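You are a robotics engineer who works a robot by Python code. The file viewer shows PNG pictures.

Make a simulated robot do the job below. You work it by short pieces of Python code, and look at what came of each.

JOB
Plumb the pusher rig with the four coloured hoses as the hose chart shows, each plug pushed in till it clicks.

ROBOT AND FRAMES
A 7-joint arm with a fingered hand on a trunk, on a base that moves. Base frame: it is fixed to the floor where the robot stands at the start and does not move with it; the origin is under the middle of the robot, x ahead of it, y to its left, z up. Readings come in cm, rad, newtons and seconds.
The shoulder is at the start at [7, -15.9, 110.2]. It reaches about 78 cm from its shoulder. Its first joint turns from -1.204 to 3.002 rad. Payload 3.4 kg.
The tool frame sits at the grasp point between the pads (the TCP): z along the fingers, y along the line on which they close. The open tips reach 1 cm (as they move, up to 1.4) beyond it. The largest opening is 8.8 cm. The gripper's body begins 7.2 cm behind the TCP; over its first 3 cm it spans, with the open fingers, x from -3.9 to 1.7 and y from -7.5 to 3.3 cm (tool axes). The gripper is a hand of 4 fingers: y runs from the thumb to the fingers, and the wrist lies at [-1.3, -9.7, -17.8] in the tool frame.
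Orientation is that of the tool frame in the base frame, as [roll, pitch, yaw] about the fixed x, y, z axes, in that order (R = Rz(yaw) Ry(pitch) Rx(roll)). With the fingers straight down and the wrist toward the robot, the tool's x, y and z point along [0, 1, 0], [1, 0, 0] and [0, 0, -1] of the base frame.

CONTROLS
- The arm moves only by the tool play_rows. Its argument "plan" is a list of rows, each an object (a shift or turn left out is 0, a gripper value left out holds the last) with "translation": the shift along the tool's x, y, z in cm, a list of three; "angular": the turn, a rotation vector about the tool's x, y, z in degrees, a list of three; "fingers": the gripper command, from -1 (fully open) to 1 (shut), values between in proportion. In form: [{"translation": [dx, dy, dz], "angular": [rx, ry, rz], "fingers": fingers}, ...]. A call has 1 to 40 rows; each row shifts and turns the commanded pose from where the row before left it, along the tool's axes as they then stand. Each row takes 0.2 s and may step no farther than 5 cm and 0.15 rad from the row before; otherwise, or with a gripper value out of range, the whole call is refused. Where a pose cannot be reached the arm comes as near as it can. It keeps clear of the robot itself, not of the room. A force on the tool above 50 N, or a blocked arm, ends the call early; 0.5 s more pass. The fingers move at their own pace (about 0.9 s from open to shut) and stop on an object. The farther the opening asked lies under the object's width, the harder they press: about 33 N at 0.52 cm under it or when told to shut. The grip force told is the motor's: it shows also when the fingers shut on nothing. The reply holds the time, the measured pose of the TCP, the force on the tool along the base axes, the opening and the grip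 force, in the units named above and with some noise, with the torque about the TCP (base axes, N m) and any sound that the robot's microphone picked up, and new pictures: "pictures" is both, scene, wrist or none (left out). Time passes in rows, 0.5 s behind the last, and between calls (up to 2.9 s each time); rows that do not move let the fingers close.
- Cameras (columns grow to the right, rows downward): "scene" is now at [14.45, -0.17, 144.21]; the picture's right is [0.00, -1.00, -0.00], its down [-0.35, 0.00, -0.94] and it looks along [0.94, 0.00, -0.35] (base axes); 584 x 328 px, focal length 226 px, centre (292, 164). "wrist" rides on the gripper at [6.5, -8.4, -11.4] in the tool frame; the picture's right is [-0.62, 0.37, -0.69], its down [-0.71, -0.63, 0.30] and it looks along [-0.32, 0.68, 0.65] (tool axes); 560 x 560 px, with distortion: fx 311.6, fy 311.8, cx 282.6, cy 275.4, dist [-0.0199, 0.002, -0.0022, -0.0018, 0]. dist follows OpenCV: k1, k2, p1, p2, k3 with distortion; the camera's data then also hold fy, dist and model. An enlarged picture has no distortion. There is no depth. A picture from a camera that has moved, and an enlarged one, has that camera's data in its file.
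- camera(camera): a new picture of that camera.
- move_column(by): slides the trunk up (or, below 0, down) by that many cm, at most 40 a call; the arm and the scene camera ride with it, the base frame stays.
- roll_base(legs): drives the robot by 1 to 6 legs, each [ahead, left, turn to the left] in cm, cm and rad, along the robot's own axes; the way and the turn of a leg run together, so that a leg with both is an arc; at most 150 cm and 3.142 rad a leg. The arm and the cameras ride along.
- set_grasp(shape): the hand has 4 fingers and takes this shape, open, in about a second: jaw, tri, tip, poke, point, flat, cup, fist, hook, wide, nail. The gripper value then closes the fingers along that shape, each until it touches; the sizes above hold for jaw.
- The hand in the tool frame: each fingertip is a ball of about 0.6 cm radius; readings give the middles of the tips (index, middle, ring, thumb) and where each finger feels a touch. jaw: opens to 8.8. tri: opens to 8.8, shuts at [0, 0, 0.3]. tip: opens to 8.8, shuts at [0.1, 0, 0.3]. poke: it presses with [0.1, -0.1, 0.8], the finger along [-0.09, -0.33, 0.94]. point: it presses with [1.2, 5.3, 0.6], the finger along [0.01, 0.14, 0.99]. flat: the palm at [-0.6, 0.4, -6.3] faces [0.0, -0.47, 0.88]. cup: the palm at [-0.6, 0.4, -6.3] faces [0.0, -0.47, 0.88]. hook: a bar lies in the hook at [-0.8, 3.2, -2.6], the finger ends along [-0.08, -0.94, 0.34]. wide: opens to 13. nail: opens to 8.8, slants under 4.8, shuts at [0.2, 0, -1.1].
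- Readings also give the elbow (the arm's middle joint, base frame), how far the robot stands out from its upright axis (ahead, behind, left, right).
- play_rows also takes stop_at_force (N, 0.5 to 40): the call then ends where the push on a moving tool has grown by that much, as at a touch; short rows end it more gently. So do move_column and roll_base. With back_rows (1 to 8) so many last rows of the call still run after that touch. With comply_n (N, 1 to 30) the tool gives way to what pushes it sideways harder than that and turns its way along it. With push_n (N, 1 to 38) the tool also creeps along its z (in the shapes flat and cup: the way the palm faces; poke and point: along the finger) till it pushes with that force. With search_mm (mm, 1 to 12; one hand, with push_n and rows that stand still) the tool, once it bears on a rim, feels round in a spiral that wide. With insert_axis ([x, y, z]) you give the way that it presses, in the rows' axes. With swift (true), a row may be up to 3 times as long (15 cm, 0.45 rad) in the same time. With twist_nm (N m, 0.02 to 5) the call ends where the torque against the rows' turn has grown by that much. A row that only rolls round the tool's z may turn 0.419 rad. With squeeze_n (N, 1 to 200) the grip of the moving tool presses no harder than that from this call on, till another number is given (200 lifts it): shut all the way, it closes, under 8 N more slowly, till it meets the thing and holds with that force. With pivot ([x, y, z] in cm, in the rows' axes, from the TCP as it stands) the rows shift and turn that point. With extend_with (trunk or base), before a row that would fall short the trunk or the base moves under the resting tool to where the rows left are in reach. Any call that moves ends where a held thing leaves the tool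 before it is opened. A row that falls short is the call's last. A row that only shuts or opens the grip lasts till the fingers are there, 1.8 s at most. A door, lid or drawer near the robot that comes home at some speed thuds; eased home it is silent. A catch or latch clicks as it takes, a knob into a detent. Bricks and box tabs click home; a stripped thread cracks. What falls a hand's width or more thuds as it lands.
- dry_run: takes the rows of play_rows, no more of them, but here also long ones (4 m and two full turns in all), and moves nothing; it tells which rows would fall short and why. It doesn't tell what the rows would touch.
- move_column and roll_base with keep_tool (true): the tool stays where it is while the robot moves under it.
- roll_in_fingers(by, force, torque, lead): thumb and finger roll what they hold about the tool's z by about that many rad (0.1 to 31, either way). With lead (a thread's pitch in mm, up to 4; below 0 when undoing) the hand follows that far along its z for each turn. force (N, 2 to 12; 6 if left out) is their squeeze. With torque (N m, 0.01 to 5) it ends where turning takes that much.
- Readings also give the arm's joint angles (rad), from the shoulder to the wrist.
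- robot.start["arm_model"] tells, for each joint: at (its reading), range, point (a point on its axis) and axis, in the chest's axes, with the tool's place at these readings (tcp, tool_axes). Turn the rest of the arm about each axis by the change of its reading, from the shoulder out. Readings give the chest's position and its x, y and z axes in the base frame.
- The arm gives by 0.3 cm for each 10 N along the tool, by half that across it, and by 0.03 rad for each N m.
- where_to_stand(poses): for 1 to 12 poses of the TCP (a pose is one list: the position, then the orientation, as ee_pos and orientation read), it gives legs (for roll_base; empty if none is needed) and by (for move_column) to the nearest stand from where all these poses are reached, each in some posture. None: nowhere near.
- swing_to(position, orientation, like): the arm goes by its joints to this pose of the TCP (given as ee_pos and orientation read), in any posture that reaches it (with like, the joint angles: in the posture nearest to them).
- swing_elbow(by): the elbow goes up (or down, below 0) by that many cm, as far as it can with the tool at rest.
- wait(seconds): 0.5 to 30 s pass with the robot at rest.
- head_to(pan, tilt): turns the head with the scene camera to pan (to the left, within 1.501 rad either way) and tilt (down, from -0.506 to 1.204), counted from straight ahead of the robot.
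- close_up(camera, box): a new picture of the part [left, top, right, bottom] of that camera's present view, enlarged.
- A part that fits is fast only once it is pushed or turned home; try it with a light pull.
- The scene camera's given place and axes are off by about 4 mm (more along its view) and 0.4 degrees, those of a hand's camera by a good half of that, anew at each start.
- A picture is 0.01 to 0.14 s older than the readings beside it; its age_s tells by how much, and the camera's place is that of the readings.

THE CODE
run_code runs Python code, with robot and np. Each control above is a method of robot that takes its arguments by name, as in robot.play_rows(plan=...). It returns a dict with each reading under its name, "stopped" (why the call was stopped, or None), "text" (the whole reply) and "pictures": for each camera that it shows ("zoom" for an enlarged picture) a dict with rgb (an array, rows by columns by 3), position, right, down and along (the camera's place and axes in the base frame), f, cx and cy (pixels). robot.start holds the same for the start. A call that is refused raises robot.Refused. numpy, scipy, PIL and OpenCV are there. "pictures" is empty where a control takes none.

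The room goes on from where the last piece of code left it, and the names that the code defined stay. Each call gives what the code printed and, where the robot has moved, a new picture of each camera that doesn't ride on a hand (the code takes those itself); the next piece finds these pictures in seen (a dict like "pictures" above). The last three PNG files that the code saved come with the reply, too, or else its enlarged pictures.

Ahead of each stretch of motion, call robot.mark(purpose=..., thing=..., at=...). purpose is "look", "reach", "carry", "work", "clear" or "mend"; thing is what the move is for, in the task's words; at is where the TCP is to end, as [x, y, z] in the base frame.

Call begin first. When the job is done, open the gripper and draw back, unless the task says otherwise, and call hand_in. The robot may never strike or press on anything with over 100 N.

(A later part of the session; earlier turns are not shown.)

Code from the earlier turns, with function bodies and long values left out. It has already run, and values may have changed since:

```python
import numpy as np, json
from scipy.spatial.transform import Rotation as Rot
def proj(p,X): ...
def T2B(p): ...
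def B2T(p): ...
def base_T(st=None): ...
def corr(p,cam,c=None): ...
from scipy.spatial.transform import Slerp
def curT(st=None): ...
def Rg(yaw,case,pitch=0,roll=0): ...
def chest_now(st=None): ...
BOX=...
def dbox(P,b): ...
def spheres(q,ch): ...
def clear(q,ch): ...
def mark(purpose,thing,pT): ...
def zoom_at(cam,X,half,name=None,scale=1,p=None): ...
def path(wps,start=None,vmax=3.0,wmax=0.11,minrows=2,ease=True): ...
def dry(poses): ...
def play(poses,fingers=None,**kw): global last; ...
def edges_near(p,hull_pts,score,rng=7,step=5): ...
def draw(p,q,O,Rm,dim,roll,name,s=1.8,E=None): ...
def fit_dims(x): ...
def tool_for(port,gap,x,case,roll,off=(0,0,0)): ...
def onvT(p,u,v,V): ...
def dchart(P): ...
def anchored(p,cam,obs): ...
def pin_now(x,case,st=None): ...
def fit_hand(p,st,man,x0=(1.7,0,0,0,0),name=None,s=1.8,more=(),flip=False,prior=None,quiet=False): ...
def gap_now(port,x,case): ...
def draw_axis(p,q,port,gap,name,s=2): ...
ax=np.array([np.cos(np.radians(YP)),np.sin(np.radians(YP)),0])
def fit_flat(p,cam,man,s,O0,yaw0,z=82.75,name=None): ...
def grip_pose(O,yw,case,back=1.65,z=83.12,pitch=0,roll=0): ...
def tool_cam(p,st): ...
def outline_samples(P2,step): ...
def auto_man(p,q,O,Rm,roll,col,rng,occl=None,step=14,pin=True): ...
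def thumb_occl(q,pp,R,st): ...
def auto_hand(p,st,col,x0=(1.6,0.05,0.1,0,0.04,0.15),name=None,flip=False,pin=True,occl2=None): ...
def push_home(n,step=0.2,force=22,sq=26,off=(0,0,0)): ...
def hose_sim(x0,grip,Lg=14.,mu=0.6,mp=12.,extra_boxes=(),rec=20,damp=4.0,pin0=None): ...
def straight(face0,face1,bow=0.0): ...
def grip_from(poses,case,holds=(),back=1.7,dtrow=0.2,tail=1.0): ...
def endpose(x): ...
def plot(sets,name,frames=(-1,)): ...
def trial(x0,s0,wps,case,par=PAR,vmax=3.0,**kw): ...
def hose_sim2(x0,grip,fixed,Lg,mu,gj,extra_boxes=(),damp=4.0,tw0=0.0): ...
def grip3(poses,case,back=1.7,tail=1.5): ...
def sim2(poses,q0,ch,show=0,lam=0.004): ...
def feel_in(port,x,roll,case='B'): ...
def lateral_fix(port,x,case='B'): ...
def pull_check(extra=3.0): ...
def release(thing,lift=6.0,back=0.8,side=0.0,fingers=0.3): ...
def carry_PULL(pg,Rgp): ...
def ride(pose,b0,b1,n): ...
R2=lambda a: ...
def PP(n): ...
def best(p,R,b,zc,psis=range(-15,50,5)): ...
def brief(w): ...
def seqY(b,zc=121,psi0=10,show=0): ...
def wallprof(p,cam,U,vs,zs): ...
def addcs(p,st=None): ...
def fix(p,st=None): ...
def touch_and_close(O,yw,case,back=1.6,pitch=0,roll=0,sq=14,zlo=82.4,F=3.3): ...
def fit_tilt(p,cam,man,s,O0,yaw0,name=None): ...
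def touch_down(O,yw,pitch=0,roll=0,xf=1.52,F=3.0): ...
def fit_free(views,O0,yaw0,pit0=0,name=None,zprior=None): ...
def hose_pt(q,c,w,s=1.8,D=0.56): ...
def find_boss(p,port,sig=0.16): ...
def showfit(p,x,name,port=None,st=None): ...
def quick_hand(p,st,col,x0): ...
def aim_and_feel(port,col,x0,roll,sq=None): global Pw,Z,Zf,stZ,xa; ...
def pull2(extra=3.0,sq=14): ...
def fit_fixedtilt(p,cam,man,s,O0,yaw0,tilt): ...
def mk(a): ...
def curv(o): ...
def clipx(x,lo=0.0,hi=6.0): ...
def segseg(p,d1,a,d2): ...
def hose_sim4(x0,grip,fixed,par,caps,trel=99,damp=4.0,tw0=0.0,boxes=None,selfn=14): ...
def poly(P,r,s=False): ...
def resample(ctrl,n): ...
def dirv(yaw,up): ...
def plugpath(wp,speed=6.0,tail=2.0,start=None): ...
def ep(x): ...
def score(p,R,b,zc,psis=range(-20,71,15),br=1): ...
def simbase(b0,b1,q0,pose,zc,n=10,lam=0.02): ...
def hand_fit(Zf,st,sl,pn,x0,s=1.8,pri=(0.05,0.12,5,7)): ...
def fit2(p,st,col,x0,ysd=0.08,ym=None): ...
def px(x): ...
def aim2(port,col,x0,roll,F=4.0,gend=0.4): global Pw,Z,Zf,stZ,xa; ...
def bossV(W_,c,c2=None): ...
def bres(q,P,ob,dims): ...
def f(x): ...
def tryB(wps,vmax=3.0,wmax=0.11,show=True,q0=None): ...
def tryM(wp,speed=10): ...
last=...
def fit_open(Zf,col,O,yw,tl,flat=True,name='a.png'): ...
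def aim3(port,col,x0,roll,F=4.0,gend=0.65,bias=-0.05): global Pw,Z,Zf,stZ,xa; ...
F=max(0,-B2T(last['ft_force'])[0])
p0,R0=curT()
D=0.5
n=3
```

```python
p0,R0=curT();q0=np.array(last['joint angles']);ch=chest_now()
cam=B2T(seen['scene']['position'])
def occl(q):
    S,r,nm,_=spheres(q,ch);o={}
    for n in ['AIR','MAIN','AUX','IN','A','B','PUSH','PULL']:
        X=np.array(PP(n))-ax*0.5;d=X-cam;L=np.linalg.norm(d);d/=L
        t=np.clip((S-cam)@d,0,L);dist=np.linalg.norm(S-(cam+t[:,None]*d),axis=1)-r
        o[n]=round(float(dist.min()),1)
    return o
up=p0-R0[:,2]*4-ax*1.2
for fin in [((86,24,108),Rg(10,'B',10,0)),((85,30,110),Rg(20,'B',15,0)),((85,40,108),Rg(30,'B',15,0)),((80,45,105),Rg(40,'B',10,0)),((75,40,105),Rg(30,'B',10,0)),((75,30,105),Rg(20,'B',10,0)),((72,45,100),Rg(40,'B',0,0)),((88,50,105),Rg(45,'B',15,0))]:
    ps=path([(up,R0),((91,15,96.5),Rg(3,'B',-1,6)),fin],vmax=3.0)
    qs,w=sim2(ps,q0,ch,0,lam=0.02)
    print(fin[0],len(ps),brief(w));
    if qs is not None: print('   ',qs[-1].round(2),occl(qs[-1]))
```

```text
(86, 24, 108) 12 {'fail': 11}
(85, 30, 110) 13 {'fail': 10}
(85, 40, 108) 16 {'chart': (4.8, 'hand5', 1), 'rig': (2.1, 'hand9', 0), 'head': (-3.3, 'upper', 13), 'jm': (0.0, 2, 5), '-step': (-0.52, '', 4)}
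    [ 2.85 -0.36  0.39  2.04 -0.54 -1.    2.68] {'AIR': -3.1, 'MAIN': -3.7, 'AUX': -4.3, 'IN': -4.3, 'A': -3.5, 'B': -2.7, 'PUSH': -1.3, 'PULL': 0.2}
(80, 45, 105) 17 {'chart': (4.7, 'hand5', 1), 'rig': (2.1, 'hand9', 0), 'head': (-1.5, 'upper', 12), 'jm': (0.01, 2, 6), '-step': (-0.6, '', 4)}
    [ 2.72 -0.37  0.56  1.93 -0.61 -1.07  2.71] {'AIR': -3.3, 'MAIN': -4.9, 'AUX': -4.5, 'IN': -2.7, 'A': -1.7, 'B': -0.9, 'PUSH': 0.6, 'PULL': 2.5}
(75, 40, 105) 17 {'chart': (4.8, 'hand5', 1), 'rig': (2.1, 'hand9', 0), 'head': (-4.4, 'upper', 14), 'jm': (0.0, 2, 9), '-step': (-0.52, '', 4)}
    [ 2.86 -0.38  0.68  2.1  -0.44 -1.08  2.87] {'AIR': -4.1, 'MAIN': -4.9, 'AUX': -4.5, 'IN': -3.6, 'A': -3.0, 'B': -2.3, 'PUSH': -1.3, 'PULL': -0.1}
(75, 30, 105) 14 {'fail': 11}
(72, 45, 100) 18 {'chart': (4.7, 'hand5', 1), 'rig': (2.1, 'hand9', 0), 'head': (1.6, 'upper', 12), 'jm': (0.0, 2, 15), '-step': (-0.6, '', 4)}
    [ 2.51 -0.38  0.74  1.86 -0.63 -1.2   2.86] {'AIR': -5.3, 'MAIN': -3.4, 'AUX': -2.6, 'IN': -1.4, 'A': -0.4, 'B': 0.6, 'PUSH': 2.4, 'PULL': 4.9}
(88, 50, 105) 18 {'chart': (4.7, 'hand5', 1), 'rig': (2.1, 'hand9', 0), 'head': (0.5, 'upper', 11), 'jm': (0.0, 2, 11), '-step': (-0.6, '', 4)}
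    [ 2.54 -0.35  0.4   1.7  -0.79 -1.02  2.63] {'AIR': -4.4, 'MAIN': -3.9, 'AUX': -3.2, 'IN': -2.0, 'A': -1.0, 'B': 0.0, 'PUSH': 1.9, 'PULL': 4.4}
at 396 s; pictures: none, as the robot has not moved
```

```python
import time
print(last['trunk travel left (down, up)'])
rng=np.random.default_rng(1);res=[];t0=time.time()
while time.time()-t0<100:
    pf=np.array([rng.uniform(86,102),rng.uniform(14,45),rng.uniform(103,122)]);yaw,lean,roll=rng.uniform(-10,70),rng.uniform(0,55),rng.uniform(-10,50)
    Rf=Rg(yaw,'B',lean,roll)
    Rm=Slerp([0,1],Rot.from_matrix([R0,Rf]))(0.25).as_matrix()
    pm=np.array([91.3,12.5,97.5])
    ps=path([(up,R0),(pm,Rm),(pf,Rf)],vmax=3.0)
    qs,w=sim2(ps,q0,ch,0,lam=0.02)
    if qs is None: continue
    if w['head'][0]<5 or w['chart'][0]<3 or w['rig'][0]<1.4: continue
    o=occl(qs[-1]);res.append((w['jm'][0],pf.round(0),round(yaw),round(lean),round(roll),brief(w),o,qs[-1].round(2)))
print(len(res))
res.sort(key=lambda r:-(min(r[0],0.3)*10+r[5]['-step'][0]*5))
for r in res[:10]: print(r)
```

```text
[-83.6, 0.4]
23
(0.13, array([ 96.,  21., 113.]), 50, 10, 48, {'chart': (4.7, 'hand5', 1), 'rig': (2.1, 'hand9', 0), 'head': (5.1, 'upper', 8), 'jm': (0.13, 4, 3), '-step': (-0.11, '', 3)}, {'AIR': 2.6, 'MAIN': -0.1, 'AUX': -1.5, 'IN': -4.2, 'A': -5.2, 'B': -4.1, 'PUSH': -2.0, 'PULL': 0.9}, array([ 2.68, -0.09, -0.9 ,  1.98,  0.7 , -1.13,  0.3 ]))
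(0.12, array([ 97.,  14., 113.]), 68, 16, 48, {'chart': (4.7, 'hand5', 2), 'rig': (2.1, 'hand9', 0), 'head': (6.5, 'upper', 8), 'jm': (0.12, 4, 4), '-step': (-0.11, '', 3)}, {'AIR': 4.2, 'MAIN': 1.3, 'AUX': -0.2, 'IN': -2.9, 'A': -4.0, 'B': -4.2, 'PUSH': -2.5, 'PULL': 0.4}, array([ 2.67,  0.08, -1.03,  1.89,  0.65, -1.19, -0.06]))
(0.11, array([ 96.,  19., 107.]), 30, 9, 45, {'chart': (4.7, 'hand5', 1), 'rig': (2.1, 'hand9', 0), 'head': (6.7, 'upper', 7), 'jm': (0.11, 4, 4), '-step': (-0.11, '', 3)}, {'AIR': 2.4, 'MAIN': -0.4, 'AUX': -1.9, 'IN': -4.6, 'A': -4.6, 'B': -3.5, 'PUSH': -1.3, 'PULL': 1.6}, array([ 2.61, -0.06, -0.91,  2.14,  0.86, -0.88,  0.42]))
(0.11, array([101.,  26., 109.]), 58, 7, 34, {'chart': (4.7, 'hand5', 2), 'rig': (2.1, 'hand9', 0), 'head': (5.1, 'upper', 8), 'jm': (0.11, 4, 4), '-step': (-0.12, '', 10)}, {'AIR': 1.1, 'MAIN': -1.6, 'AUX': -3.2, 'IN': -4.9, 'A': -3.6, 'B': -2.4, 'PUSH': -0.2, 'PULL': 2.7}, array([ 2.54, -0.11, -0.69,  1.82,  0.64, -0.88,  0.41]))
(0.1, array([ 99.,  42., 103.]), 69, 22, 44, {'chart': (4.6, 'hand5', 2), 'rig': (2.1, 'hand9', 0), 'head': (5.8, 'upper', 9), 'jm': (0.1, 4, 4), '-step': (-0.12, '', 13)}, {'AIR': 0.7, 'MAIN': -2.2, 'AUX': -3.8, 'IN': -3.9, 'A': -2.6, 'B': -1.3, 'PUSH': 1.0, 'PULL': 4.0}, array([ 2.43, -0.04, -0.3 ,  1.71,  0.79, -0.71,  0.54]))
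(0.1, array([102.,  16., 109.]), 58, 10, 34, {'chart': (4.7, 'hand5', 2), 'rig': (2.1, 'hand9', 0), 'head': (5.9, 'upper', 8), 'jm': (0.1, 4, 4), '-step': (-0.12, '', 10)}, {'AIR': 3.2, 'MAIN': 0.3, 'AUX': -1.2, 'IN': -3.8, 'A': -4.3, 'B': -3.6, 'PUSH': -1.5, 'PULL': 1.4}, array([ 2.6 ,  0.04, -0.9 ,  1.87,  0.65, -0.87,  0.14]))
(0.09, array([ 98.,  35., 103.]), 69, 17, 34, {'chart': (4.5, 'hand5', 2), 'rig': (2.1, 'hand9', 0), 'head': (5.1, 'upper', 9), 'jm': (0.09, 4, 4), '-step': (-0.11, '', 3)}, {'AIR': 0.8, 'MAIN': -1.8, 'AUX': -3.4, 'IN': -4.8, 'A': -3.4, 'B': -2.2, 'PUSH': 0.0, 'PULL': 2.9}, array([ 2.54, -0.1 , -0.39,  1.95,  0.82, -0.57,  0.34]))
(0.08, array([100.,  19., 105.]), 58, 33, 49, {'chart': (4.4, 'hand5', 2), 'rig': (2.1, 'hand9', 0), 'head': (7.6, 'upper', 6), 'jm': (0.08, 4, 4), '-step': (-0.11, '', 2)}, {'AIR': 4.9, 'MAIN': 1.9, 'AUX': 0.3, 'IN': -2.4, 'A': -3.3, 'B': -3.5, 'PUSH': -2.0, 'PULL': 1.0}, array([ 2.61,  0.22, -0.9 ,  2.05,  1.1 , -0.87, -0.07]))
(0.08, array([100.,  17., 110.]), 25, 18, 43, {'chart': (4.5, 'hand5', 2), 'rig': (2.1, 'hand9', 0), 'head': (5.1, 'upper', 7), 'jm': (0.08, 4, 4), '-step': (-0.11, '', 3)}, {'AIR': 2.8, 'MAIN': 0.1, 'AUX': -1.4, 'IN': -4.1, 'A': -5.2, 'B': -4.2, 'PUSH': -2.1, 'PULL': 0.8}, array([ 2.68, -0.07, -0.96,  2.12,  0.89, -0.84,  0.56]))
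(0.08, array([ 99.,  22., 105.]), 68, 19, 35, {'chart': (4.6, 'hand5', 2), 'rig': (2.1, 'hand9', 0), 'head': (5.8, 'upper', 8), 'jm': (0.08, 4, 4), '-step': (-0.11, '', 3)}, {'AIR': 3.1, 'MAIN': 0.2, 'AUX': -1.3, 'IN': -3.9, 'A': -4.3, 'B': -3.6, 'PUSH': -1.5, 'PULL': 1.5}, array([ 2.61,  0.04, -0.74,  2.05,  0.92, -0.7 , -0.1 ]))
at 396 s; pictures: none, as the robot has not moved
```

```python
print('now',occl(q0))
res=[];t0=time.time()
while time.time()-t0<100:
    pf=np.array([rng.uniform(88,112),rng.uniform(30,62),rng.uniform(98,112)]);yaw,lean,roll=rng.uniform(10,80),rng.uniform(0,40),rng.uniform(-10,50)
    Rf=Rg(yaw,'B',lean,roll)
    Rm=Slerp([0,1],Rot.from_matrix([R0,Rf]))(0.15).as_matrix()
    pm=np.array([91.8,14.5,96.5])
    ps=path([(up,R0),(pm,Rm),(pf,Rf)],vmax=3.0)
    qs,w=sim2(ps,q0,ch,0,lam=0.02)
    if qs is None: continue
    if w['head'][0]<5 or w['chart'][0]<3 or w['rig'][0]<1.4: continue
    o=occl(qs[-1]);res.append((w['jm'][0],pf.round(0),round(yaw),round(lean),round(roll),brief(w),o,qs[-1].round(2)))
print(len(res))
res.sort(key=lambda r:-(min(r[0],0.3)*10+r[5]['-step'][0]*5+0.3*sum(v>0.3 for v in r[6].values())))
for r in res[:8]: print(r)
```

```text
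now {'AIR': 1.8, 'MAIN': -1.4, 'AUX': -2.8, 'IN': -2.8, 'A': -2.0, 'B': -1.1, 'PUSH': 1.2, 'PULL': 4.5}
55
(0.13, array([100.,  46.,  99.]), 70, 34, 49, {'chart': (4.8, 'hand5', 1), 'rig': (1.5, 'hand9', 8), 'head': (7.7, 'upper', 7), 'jm': (0.13, 4, 3), '-step': (-0.11, '', 3)}, {'AIR': 0.9, 'MAIN': -2.2, 'AUX': -3.6, 'IN': -3.1, 'A': -1.8, 'B': -0.9, 'PUSH': 1.2, 'PULL': 4.3}, array([ 2.3 ,  0.08, -0.19,  1.69,  1.05, -0.54,  0.41]))
(0.14, array([ 96.,  37., 102.]), 63, 25, 48, {'chart': (4.7, 'hand5', 1), 'rig': (1.4, 'hand9', 8), 'head': (6.8, 'upper', 8), 'jm': (0.14, 4, 3), '-step': (-0.12, '', 3)}, {'AIR': 2.5, 'MAIN': -0.4, 'AUX': -1.9, 'IN': -4.1, 'A': -3.7, 'B': -2.7, 'PUSH': -0.5, 'PULL': 2.5}, array([ 2.54,  0.08, -0.31,  1.98,  0.91, -0.55,  0.4 ]))
(0.15, array([90., 35., 99.]), 38, 8, 46, {'chart': (4.8, 'hand5', 1), 'rig': (2.2, 'hand9', 0), 'head': (6.6, 'upper', 9), 'jm': (0.15, 4, 3), '-step': (-0.14, '', 3)}, {'AIR': 0.8, 'MAIN': -1.7, 'AUX': -3.3, 'IN': -4.9, 'A': -3.6, 'B': -2.3, 'PUSH': -0.1, 'PULL': 2.8}, array([ 2.56, -0.1 , -0.28,  2.2 ,  0.93, -0.48,  0.68]))
(0.11, array([103.,  31., 106.]), 72, 32, 39, {'chart': (4.8, 'hand5', 1), 'rig': (2.0, 'hand9', 7), 'head': (5.9, 'upper', 8), 'jm': (0.11, 4, 5), '-step': (-0.12, '', 3)}, {'AIR': 3.6, 'MAIN': 0.7, 'AUX': -0.9, 'IN': -3.4, 'A': -3.9, 'B': -3.4, 'PUSH': -1.4, 'PULL': 1.6}, array([ 2.6 ,  0.13, -0.55,  1.89,  0.96, -0.67,  0.1 ]))
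(0.14, array([102.,  58., 100.]), 77, 25, 47, {'chart': (4.7, 'hand5', 1), 'rig': (1.5, 'hand9', 8), 'head': (6.9, 'upper', 9), 'jm': (0.14, 4, 3), '-step': (-0.21, '', 18)}, {'AIR': -2.2, 'MAIN': -5.1, 'AUX': -3.3, 'IN': -0.8, 'A': -0.0, 'B': 1.1, 'PUSH': 3.3, 'PULL': 6.0}, array([ 1.92, -0.08, -0.19,  0.83,  0.62, -0.96,  0.94]))
(0.11, array([107.,  32., 108.]), 38, 10, 40, {'chart': (4.8, 'hand5', 1), 'rig': (2.1, 'hand9', 0), 'head': (5.9, 'upper', 8), 'jm': (0.11, 2, 6), '-step': (-0.15, '', 12)}, {'AIR': 1.1, 'MAIN': -1.9, 'AUX': -3.4, 'IN': -3.9, 'A': -2.6, 'B': -1.3, 'PUSH': 0.9, 'PULL': 3.9}, array([ 2.41, -0.02, -0.62,  1.54,  0.64, -0.95,  0.92]))
(0.13, array([ 96.,  33., 106.]), 57, 9, 45, {'chart': (4.8, 'hand5', 1), 'rig': (2.1, 'hand9', 0), 'head': (5.6, 'upper', 9), 'jm': (0.13, 2, 6), '-step': (-0.14, '', 3)}, {'AIR': 1.9, 'MAIN': -1.0, 'AUX': -2.5, 'IN': -4.9, 'A': -4.2, 'B': -2.9, 'PUSH': -0.8, 'PULL': 2.2}, array([ 2.59, -0.05, -0.46,  1.92,  0.64, -0.82,  0.57]))
(0.13, array([100.,  35., 109.]), 75, 13, 47, {'chart': (4.7, 'hand5', 1), 'rig': (2.2, 'hand9', 0), 'head': (5.9, 'upper', 9), 'jm': (0.13, 2, 7), '-step': (-0.14, '', 3)}, {'AIR': 1.6, 'MAIN': -1.3, 'AUX': -2.9, 'IN': -4.2, 'A': -3.1, 'B': -1.9, 'PUSH': 0.3, 'PULL': 3.3}, array([ 2.47,  0.01, -0.49,  1.56,  0.61, -1.09,  0.41]))
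at 396 s; pictures: none, as the robot has not moved
```

```python
PN=['AIR','MAIN','AUX','IN','A','B','PUSH','PULL']
Cw=np.array([6.5,-8.4,-11.4]);Rw=np.array([[-0.62,0.37,-0.69],[-0.71,-0.63,0.30],[-0.32,0.68,0.65]])
def wview(p,R,q):
    c=p+R@Cw;S,r,nm,_=spheres(q,ch);k=np.array([not n.startswith('cam') for n in nm]);S=S[k];r=r[k];o={}
    for n in PN:
        X=np.array(PP(n))-ax*0.3;d=X-c;L=np.linalg.norm(d);d=d/L;v=Rw@(R.T@d)
        px=np.array([282.6,275.4])+311.6*v[:2]/max(v[2],1e-3)
        t=np.clip((S-c)@d,0,L);dist=(np.linalg.norm(S-(c+t[:,None]*d),axis=1)-r).min()
        pts=c+np.linspace(0,L-0.5,200)[:,None]*d
        db=np.min([dbox(pts,b) for b in BOX.values()],axis=0)[:-8].min()
        o[n]=bool(px.min()>15 and px.max()<545 and dist>0 and c[0]<97 and c[0]>84)
    return c,o
res=[];t0=time.time();N=0
while time.time()-t0<120:
    pf=np.array([rng.uniform(86,102),rng.uniform(14,45),rng.uniform(98,116)]);yaw,lean,roll=rng.uniform(-10,80),rng.uniform(0,55),rng.uniform(-10,50)
    Rf=Rg(yaw,'B',lean,roll);c=pf+Rf@Cw
    if not(86<c[0]<96): continue
    vs=[Rw@(Rf.T@(np.array(PP(n))-c)) for n in PN[1:]]
    if min(v[2] for v in vs)<0 or max(np.abs(v[:2]/v[2]).max() for v in vs)>0.85: continue
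    Rm=Slerp([0,1],Rot.from_matrix([R0,Rf]))(0.2).as_matrix()
    pm=np.array([91.6,13.5,97]);N+=1
    ps=path([(up,R0),(pm,Rm),(pf,Rf)],vmax=3.0)
    qs,w=sim2(ps,q0,ch,0,lam=0.02)
    if qs is None: continue
    if w['head'][0]<4.5 or w['chart'][0]<3 or w['rig'][0]<1.4: continue
    c,o=wview(pf,Rf,qs[-1]);res.append((w['jm'][0],pf.round(0),round(yaw),round(lean),round(roll),brief(w),[k for k in o if o[k]],c.round(0),qs[-1].round(2),clear(qs[-1],ch)['rig']))
print(N,len(res))
res.sort(key=lambda r:-(min(r[0],0.3)*10+r[5]['-step'][0]*5+0.3*len(r[6])))
for r in res[:8]: print(r)
```

```text
739 21
(0.03, array([ 91.,  17., 101.]), 10, 8, 32, {'chart': (4.8, 'hand5', 1), 'rig': (2.1, 'hand9', 0), 'head': (4.8, 'upper', 7), 'jm': (0.03, 4, 7), '-step': (-0.15, '', 4)}, ['AIR', 'MAIN', 'AUX', 'IN', 'A', 'B', 'PUSH', 'PULL'], array([ 95.,  18., 116.]), array([ 2.63, -0.21, -0.75,  2.48,  1.04, -0.46,  0.63]), (6.5, 'hand9'))
(0.0, array([ 96.,  15., 101.]), 1, 30, 17, {'chart': (4.7, 'hand5', 2), 'rig': (2.1, 'hand9', 0), 'head': (5.3, 'upper', 8), 'jm': (0.0, 4, 7), '-step': (-0.2, '', 3)}, ['AIR', 'MAIN', 'AUX', 'IN', 'A', 'B', 'PUSH', 'PULL'], array([ 95.,  19., 116.]), array([ 2.6 , -0.19, -0.49,  2.51,  1.28,  0.14,  0.92]), (4.2, 'hand8'))
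(0.11, array([ 95.,  19., 101.]), 67, 2, 22, {'chart': (4.8, 'hand5', 1), 'rig': (1.7, 'hand9', 10), 'head': (5.8, 'upper', 10), 'jm': (0.11, 4, 5), '-step': (-0.15, '', 3)}, ['AIR'], array([ 94.,  26., 115.]), array([ 2.66, -0.03, -0.58,  2.29,  0.62, -0.25,  0.06]), (1.8, 'hand9'))
(0.0, array([ 90.,  40., 100.]), 4, 1, -5, {'chart': (4.8, 'hand5', 1), 'rig': (2.1, 'hand9', 0), 'head': (5.2, 'upper', 9), 'jm': (0.0, 2, 5), '-step': (-0.36, '', 5)}, ['AIR', 'MAIN', 'AUX', 'IN', 'A', 'B', 'PUSH', 'PULL'], array([ 95.,  50., 111.]), array([ 2.3 , -0.36,  0.05,  1.54, -0.25, -1.32,  2.62]), (17.1, 'hand9'))
(0.1, array([ 95.,  22., 101.]), 77, 4, 22, {'chart': (4.8, 'hand5', 1), 'rig': (1.8, 'hand9', 10), 'head': (5.3, 'upper', 10), 'jm': (0.1, 4, 5), '-step': (-0.15, '', 3)}, ['AIR'], array([ 93.,  28., 115.]), array([ 2.68, -0.  , -0.54,  2.26,  0.67, -0.26, -0.12]), (2.3, 'hand9'))
(0.0, array([89., 41., 99.]), 14, 9, -7, {'chart': (4.7, 'hand5', 1), 'rig': (2.2, 'hand9', 0), 'head': (4.6, 'upper', 8), 'jm': (0.0, 2, 11), '-step': (-0.45, '', 6)}, ['AIR', 'MAIN', 'AUX', 'IN', 'A', 'B', 'PUSH', 'PULL'], array([ 91.,  51., 110.]), array([ 2.34, -0.4 ,  0.18,  1.65, -0.49, -1.2 ,  2.78]), (17.9, 'hand9'))
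(0.0, array([101.,  27., 101.]), 66, 2, 0, {'chart': (4.8, 'hand5', 1), 'rig': (2.1, 'hand9', 0), 'head': (4.5, 'upper', 9), 'jm': (0.0, 2, 9), '-step': (-0.28, '', 7)}, ['AIR', 'MAIN', 'AUX', 'IN', 'A'], array([ 95.,  36., 112.]), array([ 2.46, -0.37, -0.43,  2.15, -0.19, -0.06,  1.31]), (5.7, 'hand7'))
(0.08, array([ 97.,  19., 100.]), 60, 2, 8, {'chart': (4.8, 'hand5', 1), 'rig': (2.0, 'hand9', 9), 'head': (5.3, 'upper', 9), 'jm': (0.08, 2, 6), '-step': (-0.29, '', 12)}, ['AIR', 'MAIN'], array([ 94.,  28., 113.]), array([ 2.57, -0.18, -0.53,  2.33,  1.22, -0.03, -0.28]), (2.6, 'hand9'))
at 396 s; pictures: none, as the robot has not moved
```

```python
pf=np.array([92.3,19.5,101.0]);Rf=Rg(12,'B',7,34)
Rm=Slerp([0,1],Rot.from_matrix([R0,Rf]))(0.35).as_matrix()
ps=path([(up,R0),(np.array([91.6,13.5,96.5]),Rm),(pf,Rf)],vmax=2.2)
qs,w=sim2(ps,q0,ch,1,lam=0.02);print(brief(w));print(wview(pf,Rf,qs[-1]))
d=dry(ps);print(d['text'])
```

```text
0 [92.4  8.5 88.5] [ 2.19  0.2  -0.65  2.24  1.42 -0.11  0.3 ] psi -26 jm (0.27, 4) chart (5.4, 'fore') rig (2.0, 'hand9')
   1 [91.8  7.9 90.2] [ 2.24  0.16 -0.7   2.29  1.39 -0.14  0.3 ] psi -28 jm (0.22, 4) chart (4.8, 'fore') rig (2.6, 'hand9')
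   2 [91.6  7.9 91.8] [ 2.25  0.09 -0.76  2.33  1.35 -0.22  0.34] psi -32 jm (0.19, 4) chart (4.6, 'hand5') rig (3.0, 'hand9')
   3 [91.6  9.  93.3] [ 2.28  0.02 -0.78  2.35  1.3  -0.28  0.4 ] psi -33 jm (0.16, 4) chart (4.8, 'hand5') rig (3.5, 'hand9')
   4 [91.6 10.8 94.6] [ 2.31 -0.06 -0.78  2.37  1.25 -0.35  0.48] psi -35 jm (0.14, 4) chart (5.5, 'hand3') rig (3.5, 'hand9')
   5 [91.6 12.7 95.9] [ 2.33 -0.15 -0.78  2.39  1.2  -0.41  0.55] psi -36 jm (0.13, 4) chart (6.1, 'hand3') rig (3.5, 'hand9')
   6 [91.6 14.4 97.2] [ 2.39 -0.18 -0.76  2.4   1.15 -0.44  0.6 ] psi -35 jm (0.11, 4) chart (6.8, 'hand3') rig (3.7, 'hand9')
   7 [91.8 16.  98.5] [ 2.45 -0.2  -0.75  2.4   1.12 -0.48  0.62] psi -33 jm (0.11, 4) chart (7.3, 'hand2') rig (4.0, 'hand9')
   8 [92.  17.6 99.7] [ 2.5  -0.21 -0.74  2.4   1.09 -0.51  0.64] psi -32 jm (0.11, 4) chart (7.9, 'hand2') rig (4.6, 'hand9')
   9 [ 92.2  18.8 100.5] [ 2.55 -0.22 -0.72  2.4   1.06 -0.53  0.66] psi -30 jm (0.12, 4) chart (8.6, 'hand2') rig (4.2, 'hand9')
   10 [ 92.3  19.5 101. ] [ 2.57 -0.21 -0.7   2.39  1.03 -0.53  0.68] psi -29 jm (0.12, 4) chart (8.9, 'hand2') rig (4.0, 'hand9')
{'chart': (4.6, 'hand5', 2), 'rig': (2.0, 'hand9', 0), 'head': (5.6, 'upper', 10), 'jm': (0.11, 4, 6), '-step': (-0.09, '', 4)}
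(array([ 97.2113515 ,  20.74193488, 115.7345249 ]), {'AIR': False, 'MAIN': False, 'AUX': False, 'IN': False, 'A': False, 'B': False, 'PUSH': False, 'PULL': False})
dry: every row is in reach
every row is in reach
fingertips at the last pose, as now bent (base frame): [[90.9, 28.2, 100.0], [89.5, 27.9, 99.8], [88.2, 25.3, 105.2], [89.3, 29.6, 101.2]]
at 396 s; pictures: scene
```

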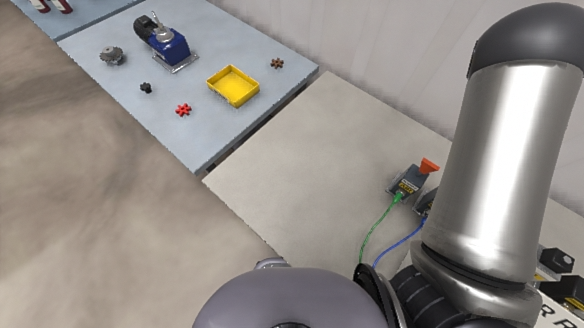

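```python
pf=np.array([91.3,19.5,101.0]);Rf=Rg(12,'B',7,34)
Rm=Slerp([0,1],Rot.from_matrix([R0,Rf]))(0.35).as_matrix()
ps=path([(up,R0),(np.array([91.4,13.5,96.5]),Rm),(pf,Rf)],vmax=2.2)
qs,w=sim2(ps,q0,ch,0,lam=0.02);print(brief(w),len(ps))
mark('clear','blue hose plug in REGULATOR MAIN',pf)
n=len(ps)
fs=[0.45]*2+[0.45]*4+list(np.linspace(0.2,-1,n-4))
play([(p0,R0)]*2+ps,fs,squeeze_n=200)
from PIL import Image
pw=robot.camera(camera='wrist')['pictures']['wrist']
Image.fromarray(pw['rgb']).resize((1120,1120),Image.LANCZOS).save('w.png')
```

```text
{'chart': (4.6, 'hand5', 2), 'rig': (1.9, 'hand9', 0), 'head': (5.1, 'upper', 10), 'jm': (0.08, 4, 8), '-step': (-0.09, '', 4)} 11
t 401.1 stopped None TCP [ 91.58  19.7  100.59] x [0.985 0.138 0.1  ] z [ 0.003  0.569 -0.822]
 F(T) [ 0.5 -0.2 -0.3] M [-0.02  0.01 -0.02] open 8.8 grip 0.1 tips [[0.75, 5.03, 0.18], [-0.64, 4.98, 0.28], [-2.09, -0.66, -4.69], [0.03, -4.98, 0.03]]
 q [ 2.573 -0.236 -0.691  2.428  1.093 -0.527  0.644] psi -29.7 base [47.84 20.34  0.73] chest z 121.28 {'chart': (8.4, 'hand2'), 'rig': (4.7, 'hand9'), 'wall': (31.9, 'cam'), 'head': (5.4, 'upper'), 'chest': (7.0, 'upper')}
  * joints allow a turn about the tool's z of : [2.967, -0.175]
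at 401 s; pictures: scene, w.png
```

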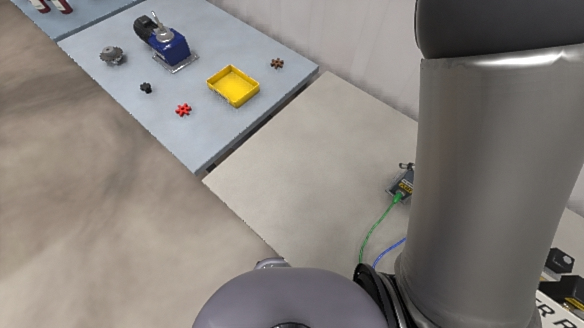

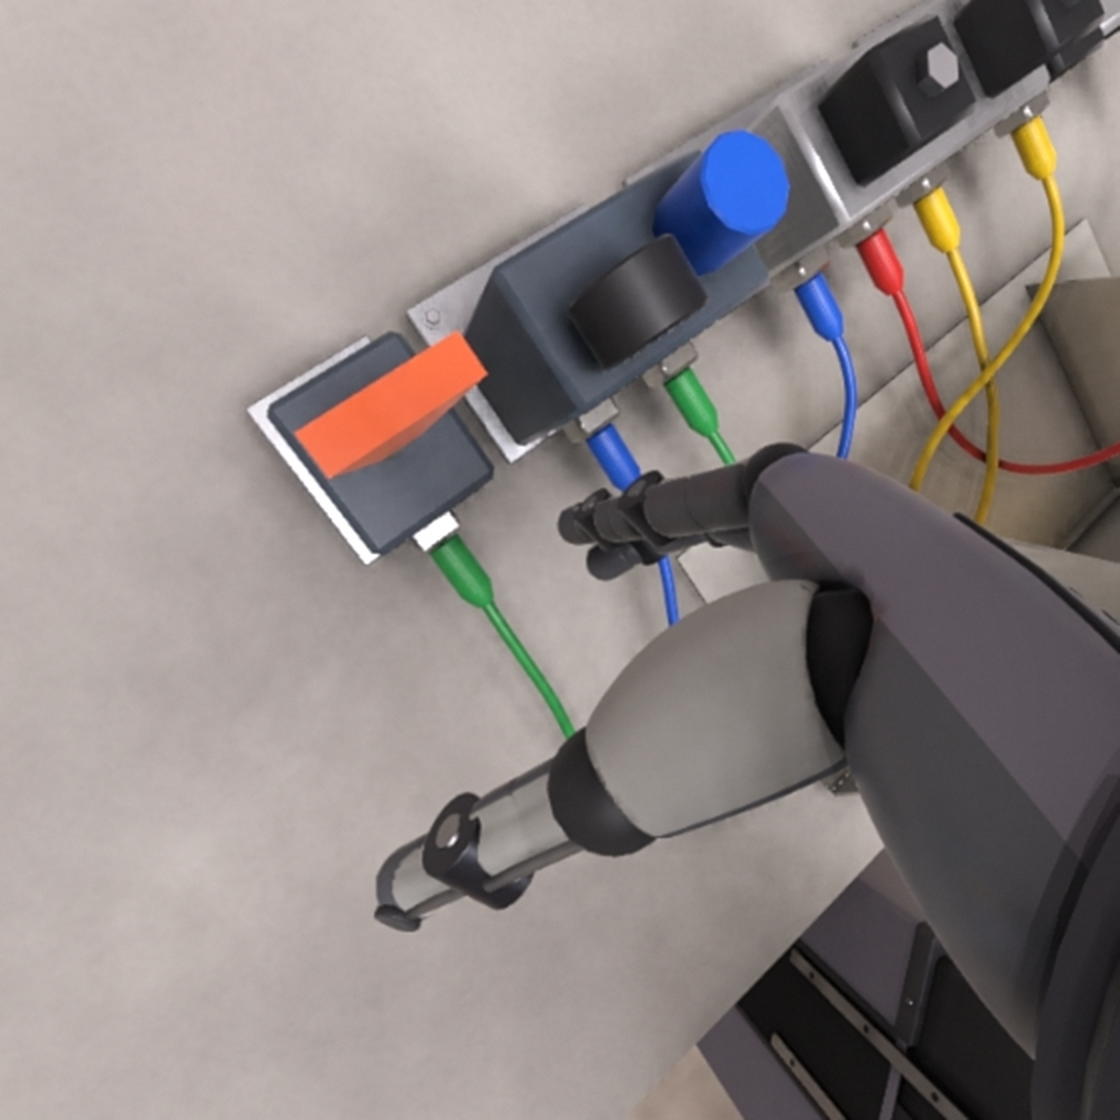

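```python
tiles=[]
for n in PN[:-1]:
    z=zoom_at('wrist',np.array(PP(n))-ax*0.6,30,None,1,p=pw)
    im=z['rgb'] if isinstance(z,dict) else z
    tiles.append(np.array(Image.fromarray(im).resize((400,400),Image.LANCZOS)))
tiles.append(np.zeros_like(tiles[0]))
Image.fromarray(np.vstack([np.hstack(tiles[:4]),np.hstack(tiles[4:])])).save('t.png')
```

```text
at 401 s; pictures: t.png
```

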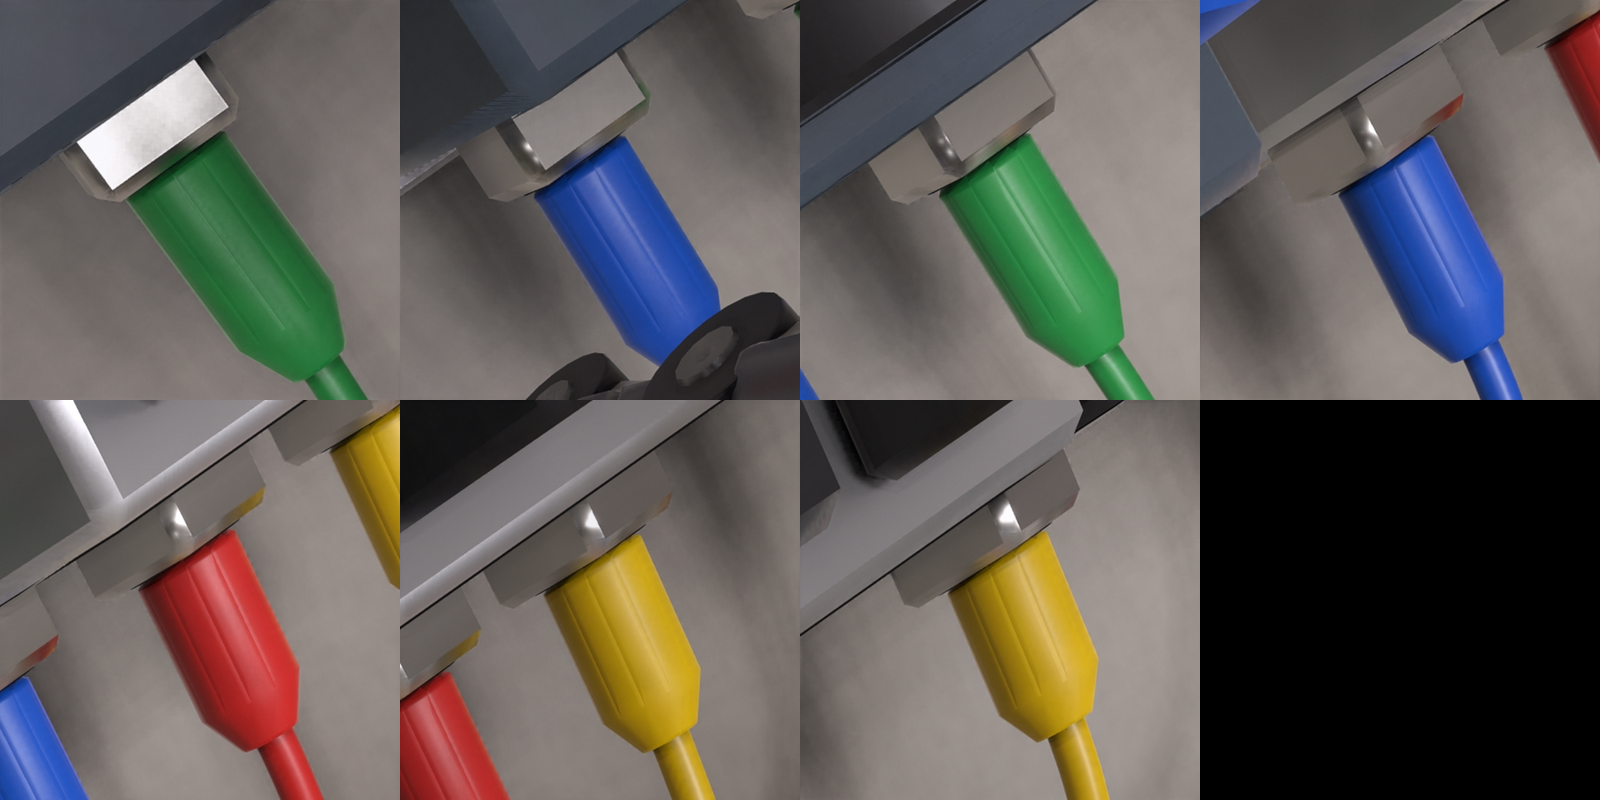

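```python
print(last['stands out'])
p,R=curT();b=base_T(last)
for d,dh in [((0,0),0),((-8,10),0),((-8,14),0),((-10,14),0.1),((-6,14),0.1),((-10,10),0.15),((-4,14),0.0)]:
    Rz=Rot.from_euler('z',dh).as_matrix();o=np.array([b[0],b[1],0]);pn=Rz@(p-o)+o+[d[0],d[1],0];Rn=Rz@R
    c=pn+Rn@Cw;v=Rw@(Rn.T@(np.array(PP('PULL'))-c));print(d,dh,pn.round(1),c.round(1),(np.array([282.6,275.4])+311.6*v[:2]/v[2]).round(0))
print(proj(corr(seen['scene'],'s'),T2B(PP('PULL'))),occl(np.array(last['joint angles'])))
```

```text
[39.3, 25.7, 25.4, 35.5]
(0, 0) 0 [ 91.6  19.7 100.6] [ 96.5  20.9 115.3] [586.  12.]
(-8, 10) 0 [ 83.6  29.7 100.6] [ 88.5  30.9 115.3] [606. -76.]
(-8, 14) 0 [ 83.6  33.7 100.6] [ 88.5  34.9 115.3] [622. -86.]
(-10, 14) 0.1 [ 81.4  38.1 100.6] [ 86.2  39.8 115.3] [655. -57.]
(-6, 14) 0.1 [ 85.4  38.1 100.6] [ 90.2  39.8 115.3] [662. -28.]
(-10, 10) 0.15 [ 81.2  36.2 100.6] [ 85.9  38.2 115.3] [657. -29.]
(-4, 14) 0.0 [ 87.6  33.7 100.6] [ 92.5  34.9 115.3] [632. -56.]
[641.17187278 361.98232061] {'AIR': -0.7, 'MAIN': -2.2, 'AUX': -3.6, 'IN': -4.4, 'A': -3.2, 'B': -2.0, 'PUSH': 0.1, 'PULL': 2.9}
at 401 s; pictures: none, as the robot has not moved
```

```python
q1=np.array(last['joint angles']);ch=chest_now();res=[];t0=time.time()
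while time.time()-t0<60:
    pf=np.array([rng.uniform(88,102),rng.uniform(28,42),rng.uniform(100,108)]);yaw,lean,roll=rng.uniform(-15,20),rng.uniform(0,30),rng.uniform(15,50)
    Rf=Rg(yaw,'B',lean,roll);c=pf+Rf@Cw
    if not(88<c[0]<96.5): continue
    v=Rw@(Rf.T@(np.array(PP('PULL'))-c));px=np.array([282.6,275.4])+311.6*v[:2]/v[2]
    if px.min()<25 or px.max()>535: continue
    ps=path([(pf,Rf)],vmax=3.0)
    qs,w=sim2(ps,q1,ch,0,lam=0.02)
    if qs is None: continue
    if w['head'][0]<4.5 or w['rig'][0]<3: continue
    res.append((w['jm'][0],pf.round(0),round(yaw),round(lean),round(roll),brief(w),px.round(0),c.round(0),qs[-1].round(2),clear(qs[-1],ch)['rig']))
res.sort(key=lambda r:-(min(r[0],0.3)*10+r[5]['-step'][0]*5+0.05*r[9][0]))
print(len(res))
for r in res[:6]: print(r)
for d,dh in [((0,22),-0.2),((0,26),-0.3),((2,28),-0.35),((4,28),-0.35)]:
    Rz=Rot.from_euler('z',dh).as_matrix();o=np.array([b[0],b[1],0]);pn=Rz@(p-o)+o+[d[0],d[1],0];Rn=Rz@R
    c=pn+Rn@Cw;v=Rw@(Rn.T@(np.array(PP('PULL'))-c));print(d,dh,pn.round(1),c.round(1),(np.array([282.6,275.4])+311.6*v[:2]/v[2]).round(0))
```

```text
0
(0, 22) -0.2 [ 90.6  33.  100.6] [ 95.7  33.2 115.3] [ 591. -137.]
(0, 26) -0.3 [ 89.4  32.8 100.6] [ 94.5  32.5 115.3] [ 556. -200.]
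(2, 28) -0.35 [ 90.7  32.7 100.6] [ 95.8  32.2 115.3] [ 544. -218.]
(4, 28) -0.35 [ 92.7  32.7 100.6] [ 97.8  32.2 115.3] [ 553. -202.]
at 401 s; pictures: none, as the robot has not moved
```

```python
res=[];t0=time.time();N=0
while time.time()-t0<90:
    pf=np.array([rng.uniform(86,104),rng.uniform(22,42),rng.uniform(97,108)]);yaw,lean,roll=rng.uniform(0,70),rng.uniform(-15,35),rng.uniform(0,45)
    Rf=Rg(yaw,'B',lean,roll);c=pf+Rf@Cw
    if not(86<c[0]<97): continue
    v=Rw@(Rf.T@(np.array(PP('PULL'))-c));px=np.array([282.6,275.4])+311.6*v[:2]/v[2]
    if v[2]<0 or px.min()<20 or px.max()>540: continue
    ps=path([(pf,Rf)],vmax=3.0);N+=1
    qs,w=sim2(ps,q1,ch,0,lam=0.02)
    if qs is None: continue
    if w['head'][0]<4 or w['rig'][0]<3: continue
    if not wview(pf,Rf,qs[-1])[1]['PULL']: continue
    res.append((w['jm'][0],pf.round(0),round(yaw),round(lean),round(roll),brief(w),px.round(0),c.round(0),qs[-1].round(2),clear(qs[-1],ch)['rig']))
res.sort(key=lambda r:-(min(r[0],0.3)*10+r[5]['-step'][0]*5+0.05*r[9][0]))
print(N,len(res))
for r in res[:8]: print(r)
```

```text
815 18
(0.0, array([86., 29., 98.]), 29, -12, 25, {'chart': (9.1, 'hand2', 0), 'rig': (4.6, 'hand9', 0), 'head': (4.5, 'upper', 3), 'jm': (0.0, 2, 5), '-step': (-0.14, '', 3)}, array([532., 174.]), array([ 92.,  37., 110.]), array([ 2.52, -0.39, -0.27,  2.19,  0.46, -0.66,  1.22]), (8.4, 'hand9'))
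(0.01, array([88., 25., 98.]), 14, -14, 23, {'chart': (9.0, 'hand2', 0), 'rig': (4.6, 'hand9', 0), 'head': (5.6, 'upper', 0), 'jm': (0.01, 2, 3), '-step': (-0.15, '', 3)}, array([504.,  95.]), array([ 96.,  32., 110.]), array([ 2.45, -0.38, -0.44,  2.19,  0.54, -0.74,  1.24]), (6.3, 'hand9'))
(0.0, array([ 90.,  23., 100.]), 12, 3, 27, {'chart': (9.0, 'hand2', 0), 'rig': (4.7, 'hand9', 0), 'head': (4.0, 'upper', 2), 'jm': (0.0, 2, 2), '-step': (-0.15, '', 1)}, array([530.,  49.]), array([ 96.,  26., 115.]), array([ 2.55, -0.4 , -0.57,  2.39,  0.9 , -0.56,  0.97]), (5.5, 'hand9'))
(0.0, array([88., 33., 97.]), 21, -10, 22, {'chart': (9.4, 'hand2', 0), 'rig': (4.5, 'hand9', 0), 'head': (4.9, 'upper', 2), 'jm': (0.0, 2, 2), '-step': (-0.21, '', 3)}, array([526., 133.]), array([ 95.,  39., 110.]), array([ 2.47, -0.37, -0.22,  2.05,  0.35, -0.72,  1.54]), (9.4, 'hand9'))
(0.0, array([90., 27., 99.]), 29, -5, 21, {'chart': (9.3, 'hand2', 0), 'rig': (3.9, 'hand9', 3), 'head': (4.5, 'upper', 4), 'jm': (0.0, 2, 4), '-step': (-0.17, '', 3)}, array([513., 187.]), array([ 95.,  34., 112.]), array([ 2.54, -0.39, -0.38,  2.22,  0.47, -0.56,  1.19]), (4.3, 'hand9'))
(0.0, array([92., 40., 98.]), 17, 4, 19, {'chart': (9.6, 'hand2', 0), 'rig': (3.9, 'hand9', 2), 'head': (4.2, 'upper', 3), 'jm': (0.0, 2, 5), '-step': (-0.27, '', 3)}, array([536.,  97.]), array([ 97.,  45., 112.]), array([ 2.44, -0.37, -0.11,  1.85,  0.1 , -0.7 ,  2.09]), (14.0, 'hand9'))
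(0.0, array([90., 37., 99.]), 19, -8, 14, {'chart': (9.7, 'hand2', 0), 'rig': (4.4, 'hand9', 0), 'head': (4.2, 'upper', 2), 'jm': (0.0, 2, 3), '-step': (-0.3, '', 2)}, array([470., 145.]), array([ 96.,  45., 111.]), array([ 2.42, -0.37, -0.12,  1.81,  0.06, -0.91,  1.95]), (13.0, 'hand9'))
(0.0, array([91., 26., 99.]), 23, -11, 10, {'chart': (9.3, 'hand2', 0), 'rig': (3.6, 'hand9', 4), 'head': (5.1, 'upper', 2), 'jm': (0.0, 2, 4), '-step': (-0.21, '', 3)}, array([433., 188.]), array([ 96.,  35., 110.]), array([ 2.46, -0.39, -0.34,  2.08,  0.12, -0.73,  1.59]), (3.8, 'hand9'))
at 401 s; pictures: none, as the robot has not moved
```

```python
import cv2
def wpx(pf,Rf,X):
    c=pf+Rf@Cw;v=Rw@(Rf.T@(X-c))
    return cv2.projectPoints(v[None].astype(float),np.zeros(3),np.zeros(3),np.array([[311.6,0,282.6],[0,311.8,275.4],[0,0,1]]),np.array([-0.0199,0.002,-0.0022,-0.0018,0]))[0].ravel()
print('check PUSH px',wpx(p,R,np.array(PP('PUSH'))),'PULL',wpx(p,R,np.array(PP('PULL'))))
res=[];t0=time.time();N=0
while time.time()-t0<60:
    pf=np.array([rng.uniform(87,95),rng.uniform(20,32),rng.uniform(98.5,103)]);yaw,lean,roll=rng.uniform(5,35),rng.uniform(-12,12),rng.uniform(22,40)
    Rf=Rg(yaw,'B',lean,roll);c=pf+Rf@Cw
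    if not(86<c[0]<97.5): continue
    px=wpx(pf,Rf,np.array(PP('PULL'))-ax*1.0)
    if px.min()<15 or px.max()>545: continue
    ps=path([(pf,Rf)],vmax=3.0);N+=1
    qs,w=sim2(ps,q1,ch,0,lam=0.02)
    if qs is None: continue
    if w['head'][0]<4.5 or w['rig'][0]<4: continue
    res.append((w['jm'][0],pf.round(1),round(yaw),round(lean),round(roll),brief(w),px.round(0),c.round(0),qs[-1].round(2),clear(qs[-1],ch)['rig']))
res.sort(key=lambda r:-(min(r[0],0.3)*10+r[5]['-step'][0]*5+0.1*r[9][0]))
print(N,len(res))
for r in res[:6]: print(r)
```

```text
check PUSH px [511.63609235  64.05232437] PULL [576.48513148  17.47499126]
908 125
(0.1, array([ 88.5,  20.1, 100.2]), 32, -4, 28, {'chart': (8.6, 'hand2', 0), 'rig': (4.6, 'hand9', 0), 'head': (4.5, 'upper', 6), 'jm': (0.1, 4, 0), '-step': (-0.06, '', 1)}, array([534., 195.]), array([ 93.,  26., 114.]), array([ 2.58, -0.3 , -0.59,  2.4 ,  0.76, -0.52,  0.59]), (5.5, 'hand9'))
(0.1, array([ 88. ,  22.3, 100.6]), 28, -10, 30, {'chart': (8.7, 'hand2', 0), 'rig': (4.6, 'hand9', 0), 'head': (4.7, 'upper', 5), 'jm': (0.1, 4, 0), '-step': (-0.08, '', 1)}, array([543., 173.]), array([ 94.,  28., 114.]), array([ 2.58, -0.28, -0.54,  2.32,  0.62, -0.65,  0.78]), (5.9, 'hand9'))
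(0.11, array([ 90.5,  20.4, 102.6]), 23, -5, 31, {'chart': (8.7, 'hand2', 0), 'rig': (4.5, 'hand9', 0), 'head': (4.7, 'upper', 4), 'jm': (0.11, 4, 0), '-step': (-0.1, '', 2)}, array([540., 147.]), array([ 97.,  25., 116.]), array([ 2.58, -0.28, -0.69,  2.3 ,  0.7 , -0.71,  0.73]), (5.2, 'hand9'))
(0.1, array([88.8, 20.7, 99.3]), 29, -9, 27, {'chart': (8.7, 'hand2', 0), 'rig': (4.5, 'hand9', 0), 'head': (5.6, 'upper', 0), 'jm': (0.1, 4, 0), '-step': (-0.08, '', 1)}, array([526., 190.]), array([ 95.,  27., 112.]), array([ 2.52, -0.28, -0.57,  2.33,  0.64, -0.57,  0.73]), (4.9, 'hand9'))
(0.11, array([ 90.7,  20.6, 102.3]), 31, -9, 30, {'chart': (8.8, 'hand2', 0), 'rig': (4.3, 'hand9', 1), 'head': (5.3, 'upper', 3), 'jm': (0.11, 4, 0), '-step': (-0.1, '', 1)}, array([528., 205.]), array([ 97.,  26., 115.]), array([ 2.56, -0.26, -0.65,  2.25,  0.6 , -0.71,  0.68]), (4.4, 'hand9'))
(0.1, array([89.5, 21.7, 99.9]), 25, -5, 28, {'chart': (8.8, 'hand2', 0), 'rig': (4.5, 'hand9', 0), 'head': (5.1, 'upper', 4), 'jm': (0.1, 4, 0), '-step': (-0.09, '', 2)}, array([539., 156.]), array([ 95.,  27., 113.]), array([ 2.55, -0.29, -0.57,  2.34,  0.71, -0.57,  0.8 ]), (4.8, 'hand9'))
at 401 s; pictures: none, as the robot has not moved
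```

```python
pf=np.array([87.8,22.0,100.4]);Rf=Rg(27,'B',-8,29)
ps=path([(pf,Rf)],vmax=2.5);qs,w=sim2(ps,q1,ch,0,lam=0.02);print(brief(w),qs[-1].round(2))
d=dry(ps)
if 'every row is in reach' in d['text']:
    mark('clear','pusher rig',pf)
    play(ps,-1)
    pw=robot.camera(camera='wrist')['pictures']['wrist']
    Image.fromarray(pw['rgb']).resize((1120,1120),Image.LANCZOS).save('w.png')
    zoom_at('wrist',np.array(PP('PULL'))-ax*0.6,25,'a.png',1,p=pw)
```

```text
{'chart': (8.7, 'hand2', 0), 'rig': (4.6, 'hand9', 0), 'head': (4.3, 'upper', 5), 'jm': (0.09, 2, 4), '-step': (-0.1, '', 2)} [ 2.58 -0.32 -0.54  2.35  0.67 -0.62  0.78]
dry: every row is in reach
t 402.8 stopped None TCP [ 87.67  22.04 100.56] x [ 0.849  0.513 -0.125] z [-0.347  0.364 -0.864]
 F(T) [-0.4  0.6 -0.3] M [-0.   -0.01  0.03] open 8.8 grip 0.0 tips [[0.75, 5.03, 0.18], [-0.64, 4.98, 0.28], [-2.09, -0.66, -4.69], [0.03, -4.98, 0.03]]
 q [ 2.625 -0.258 -0.504  2.361  0.552 -0.585  0.878] psi -25.7 base [47.84 20.34  0.73] chest z 121.34 {'chart': (10.5, 'hand2'), 'rig': (6.5, 'hand9'), 'wall': (34.4, 'cam'), 'head': (4.1, 'upper'), 'chest': (6.7, 'upper')}
  * joints allow a turn about the tool's z of : [0.0, -0.349]
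at 403 s; pictures: scene, w.png, a.png
```

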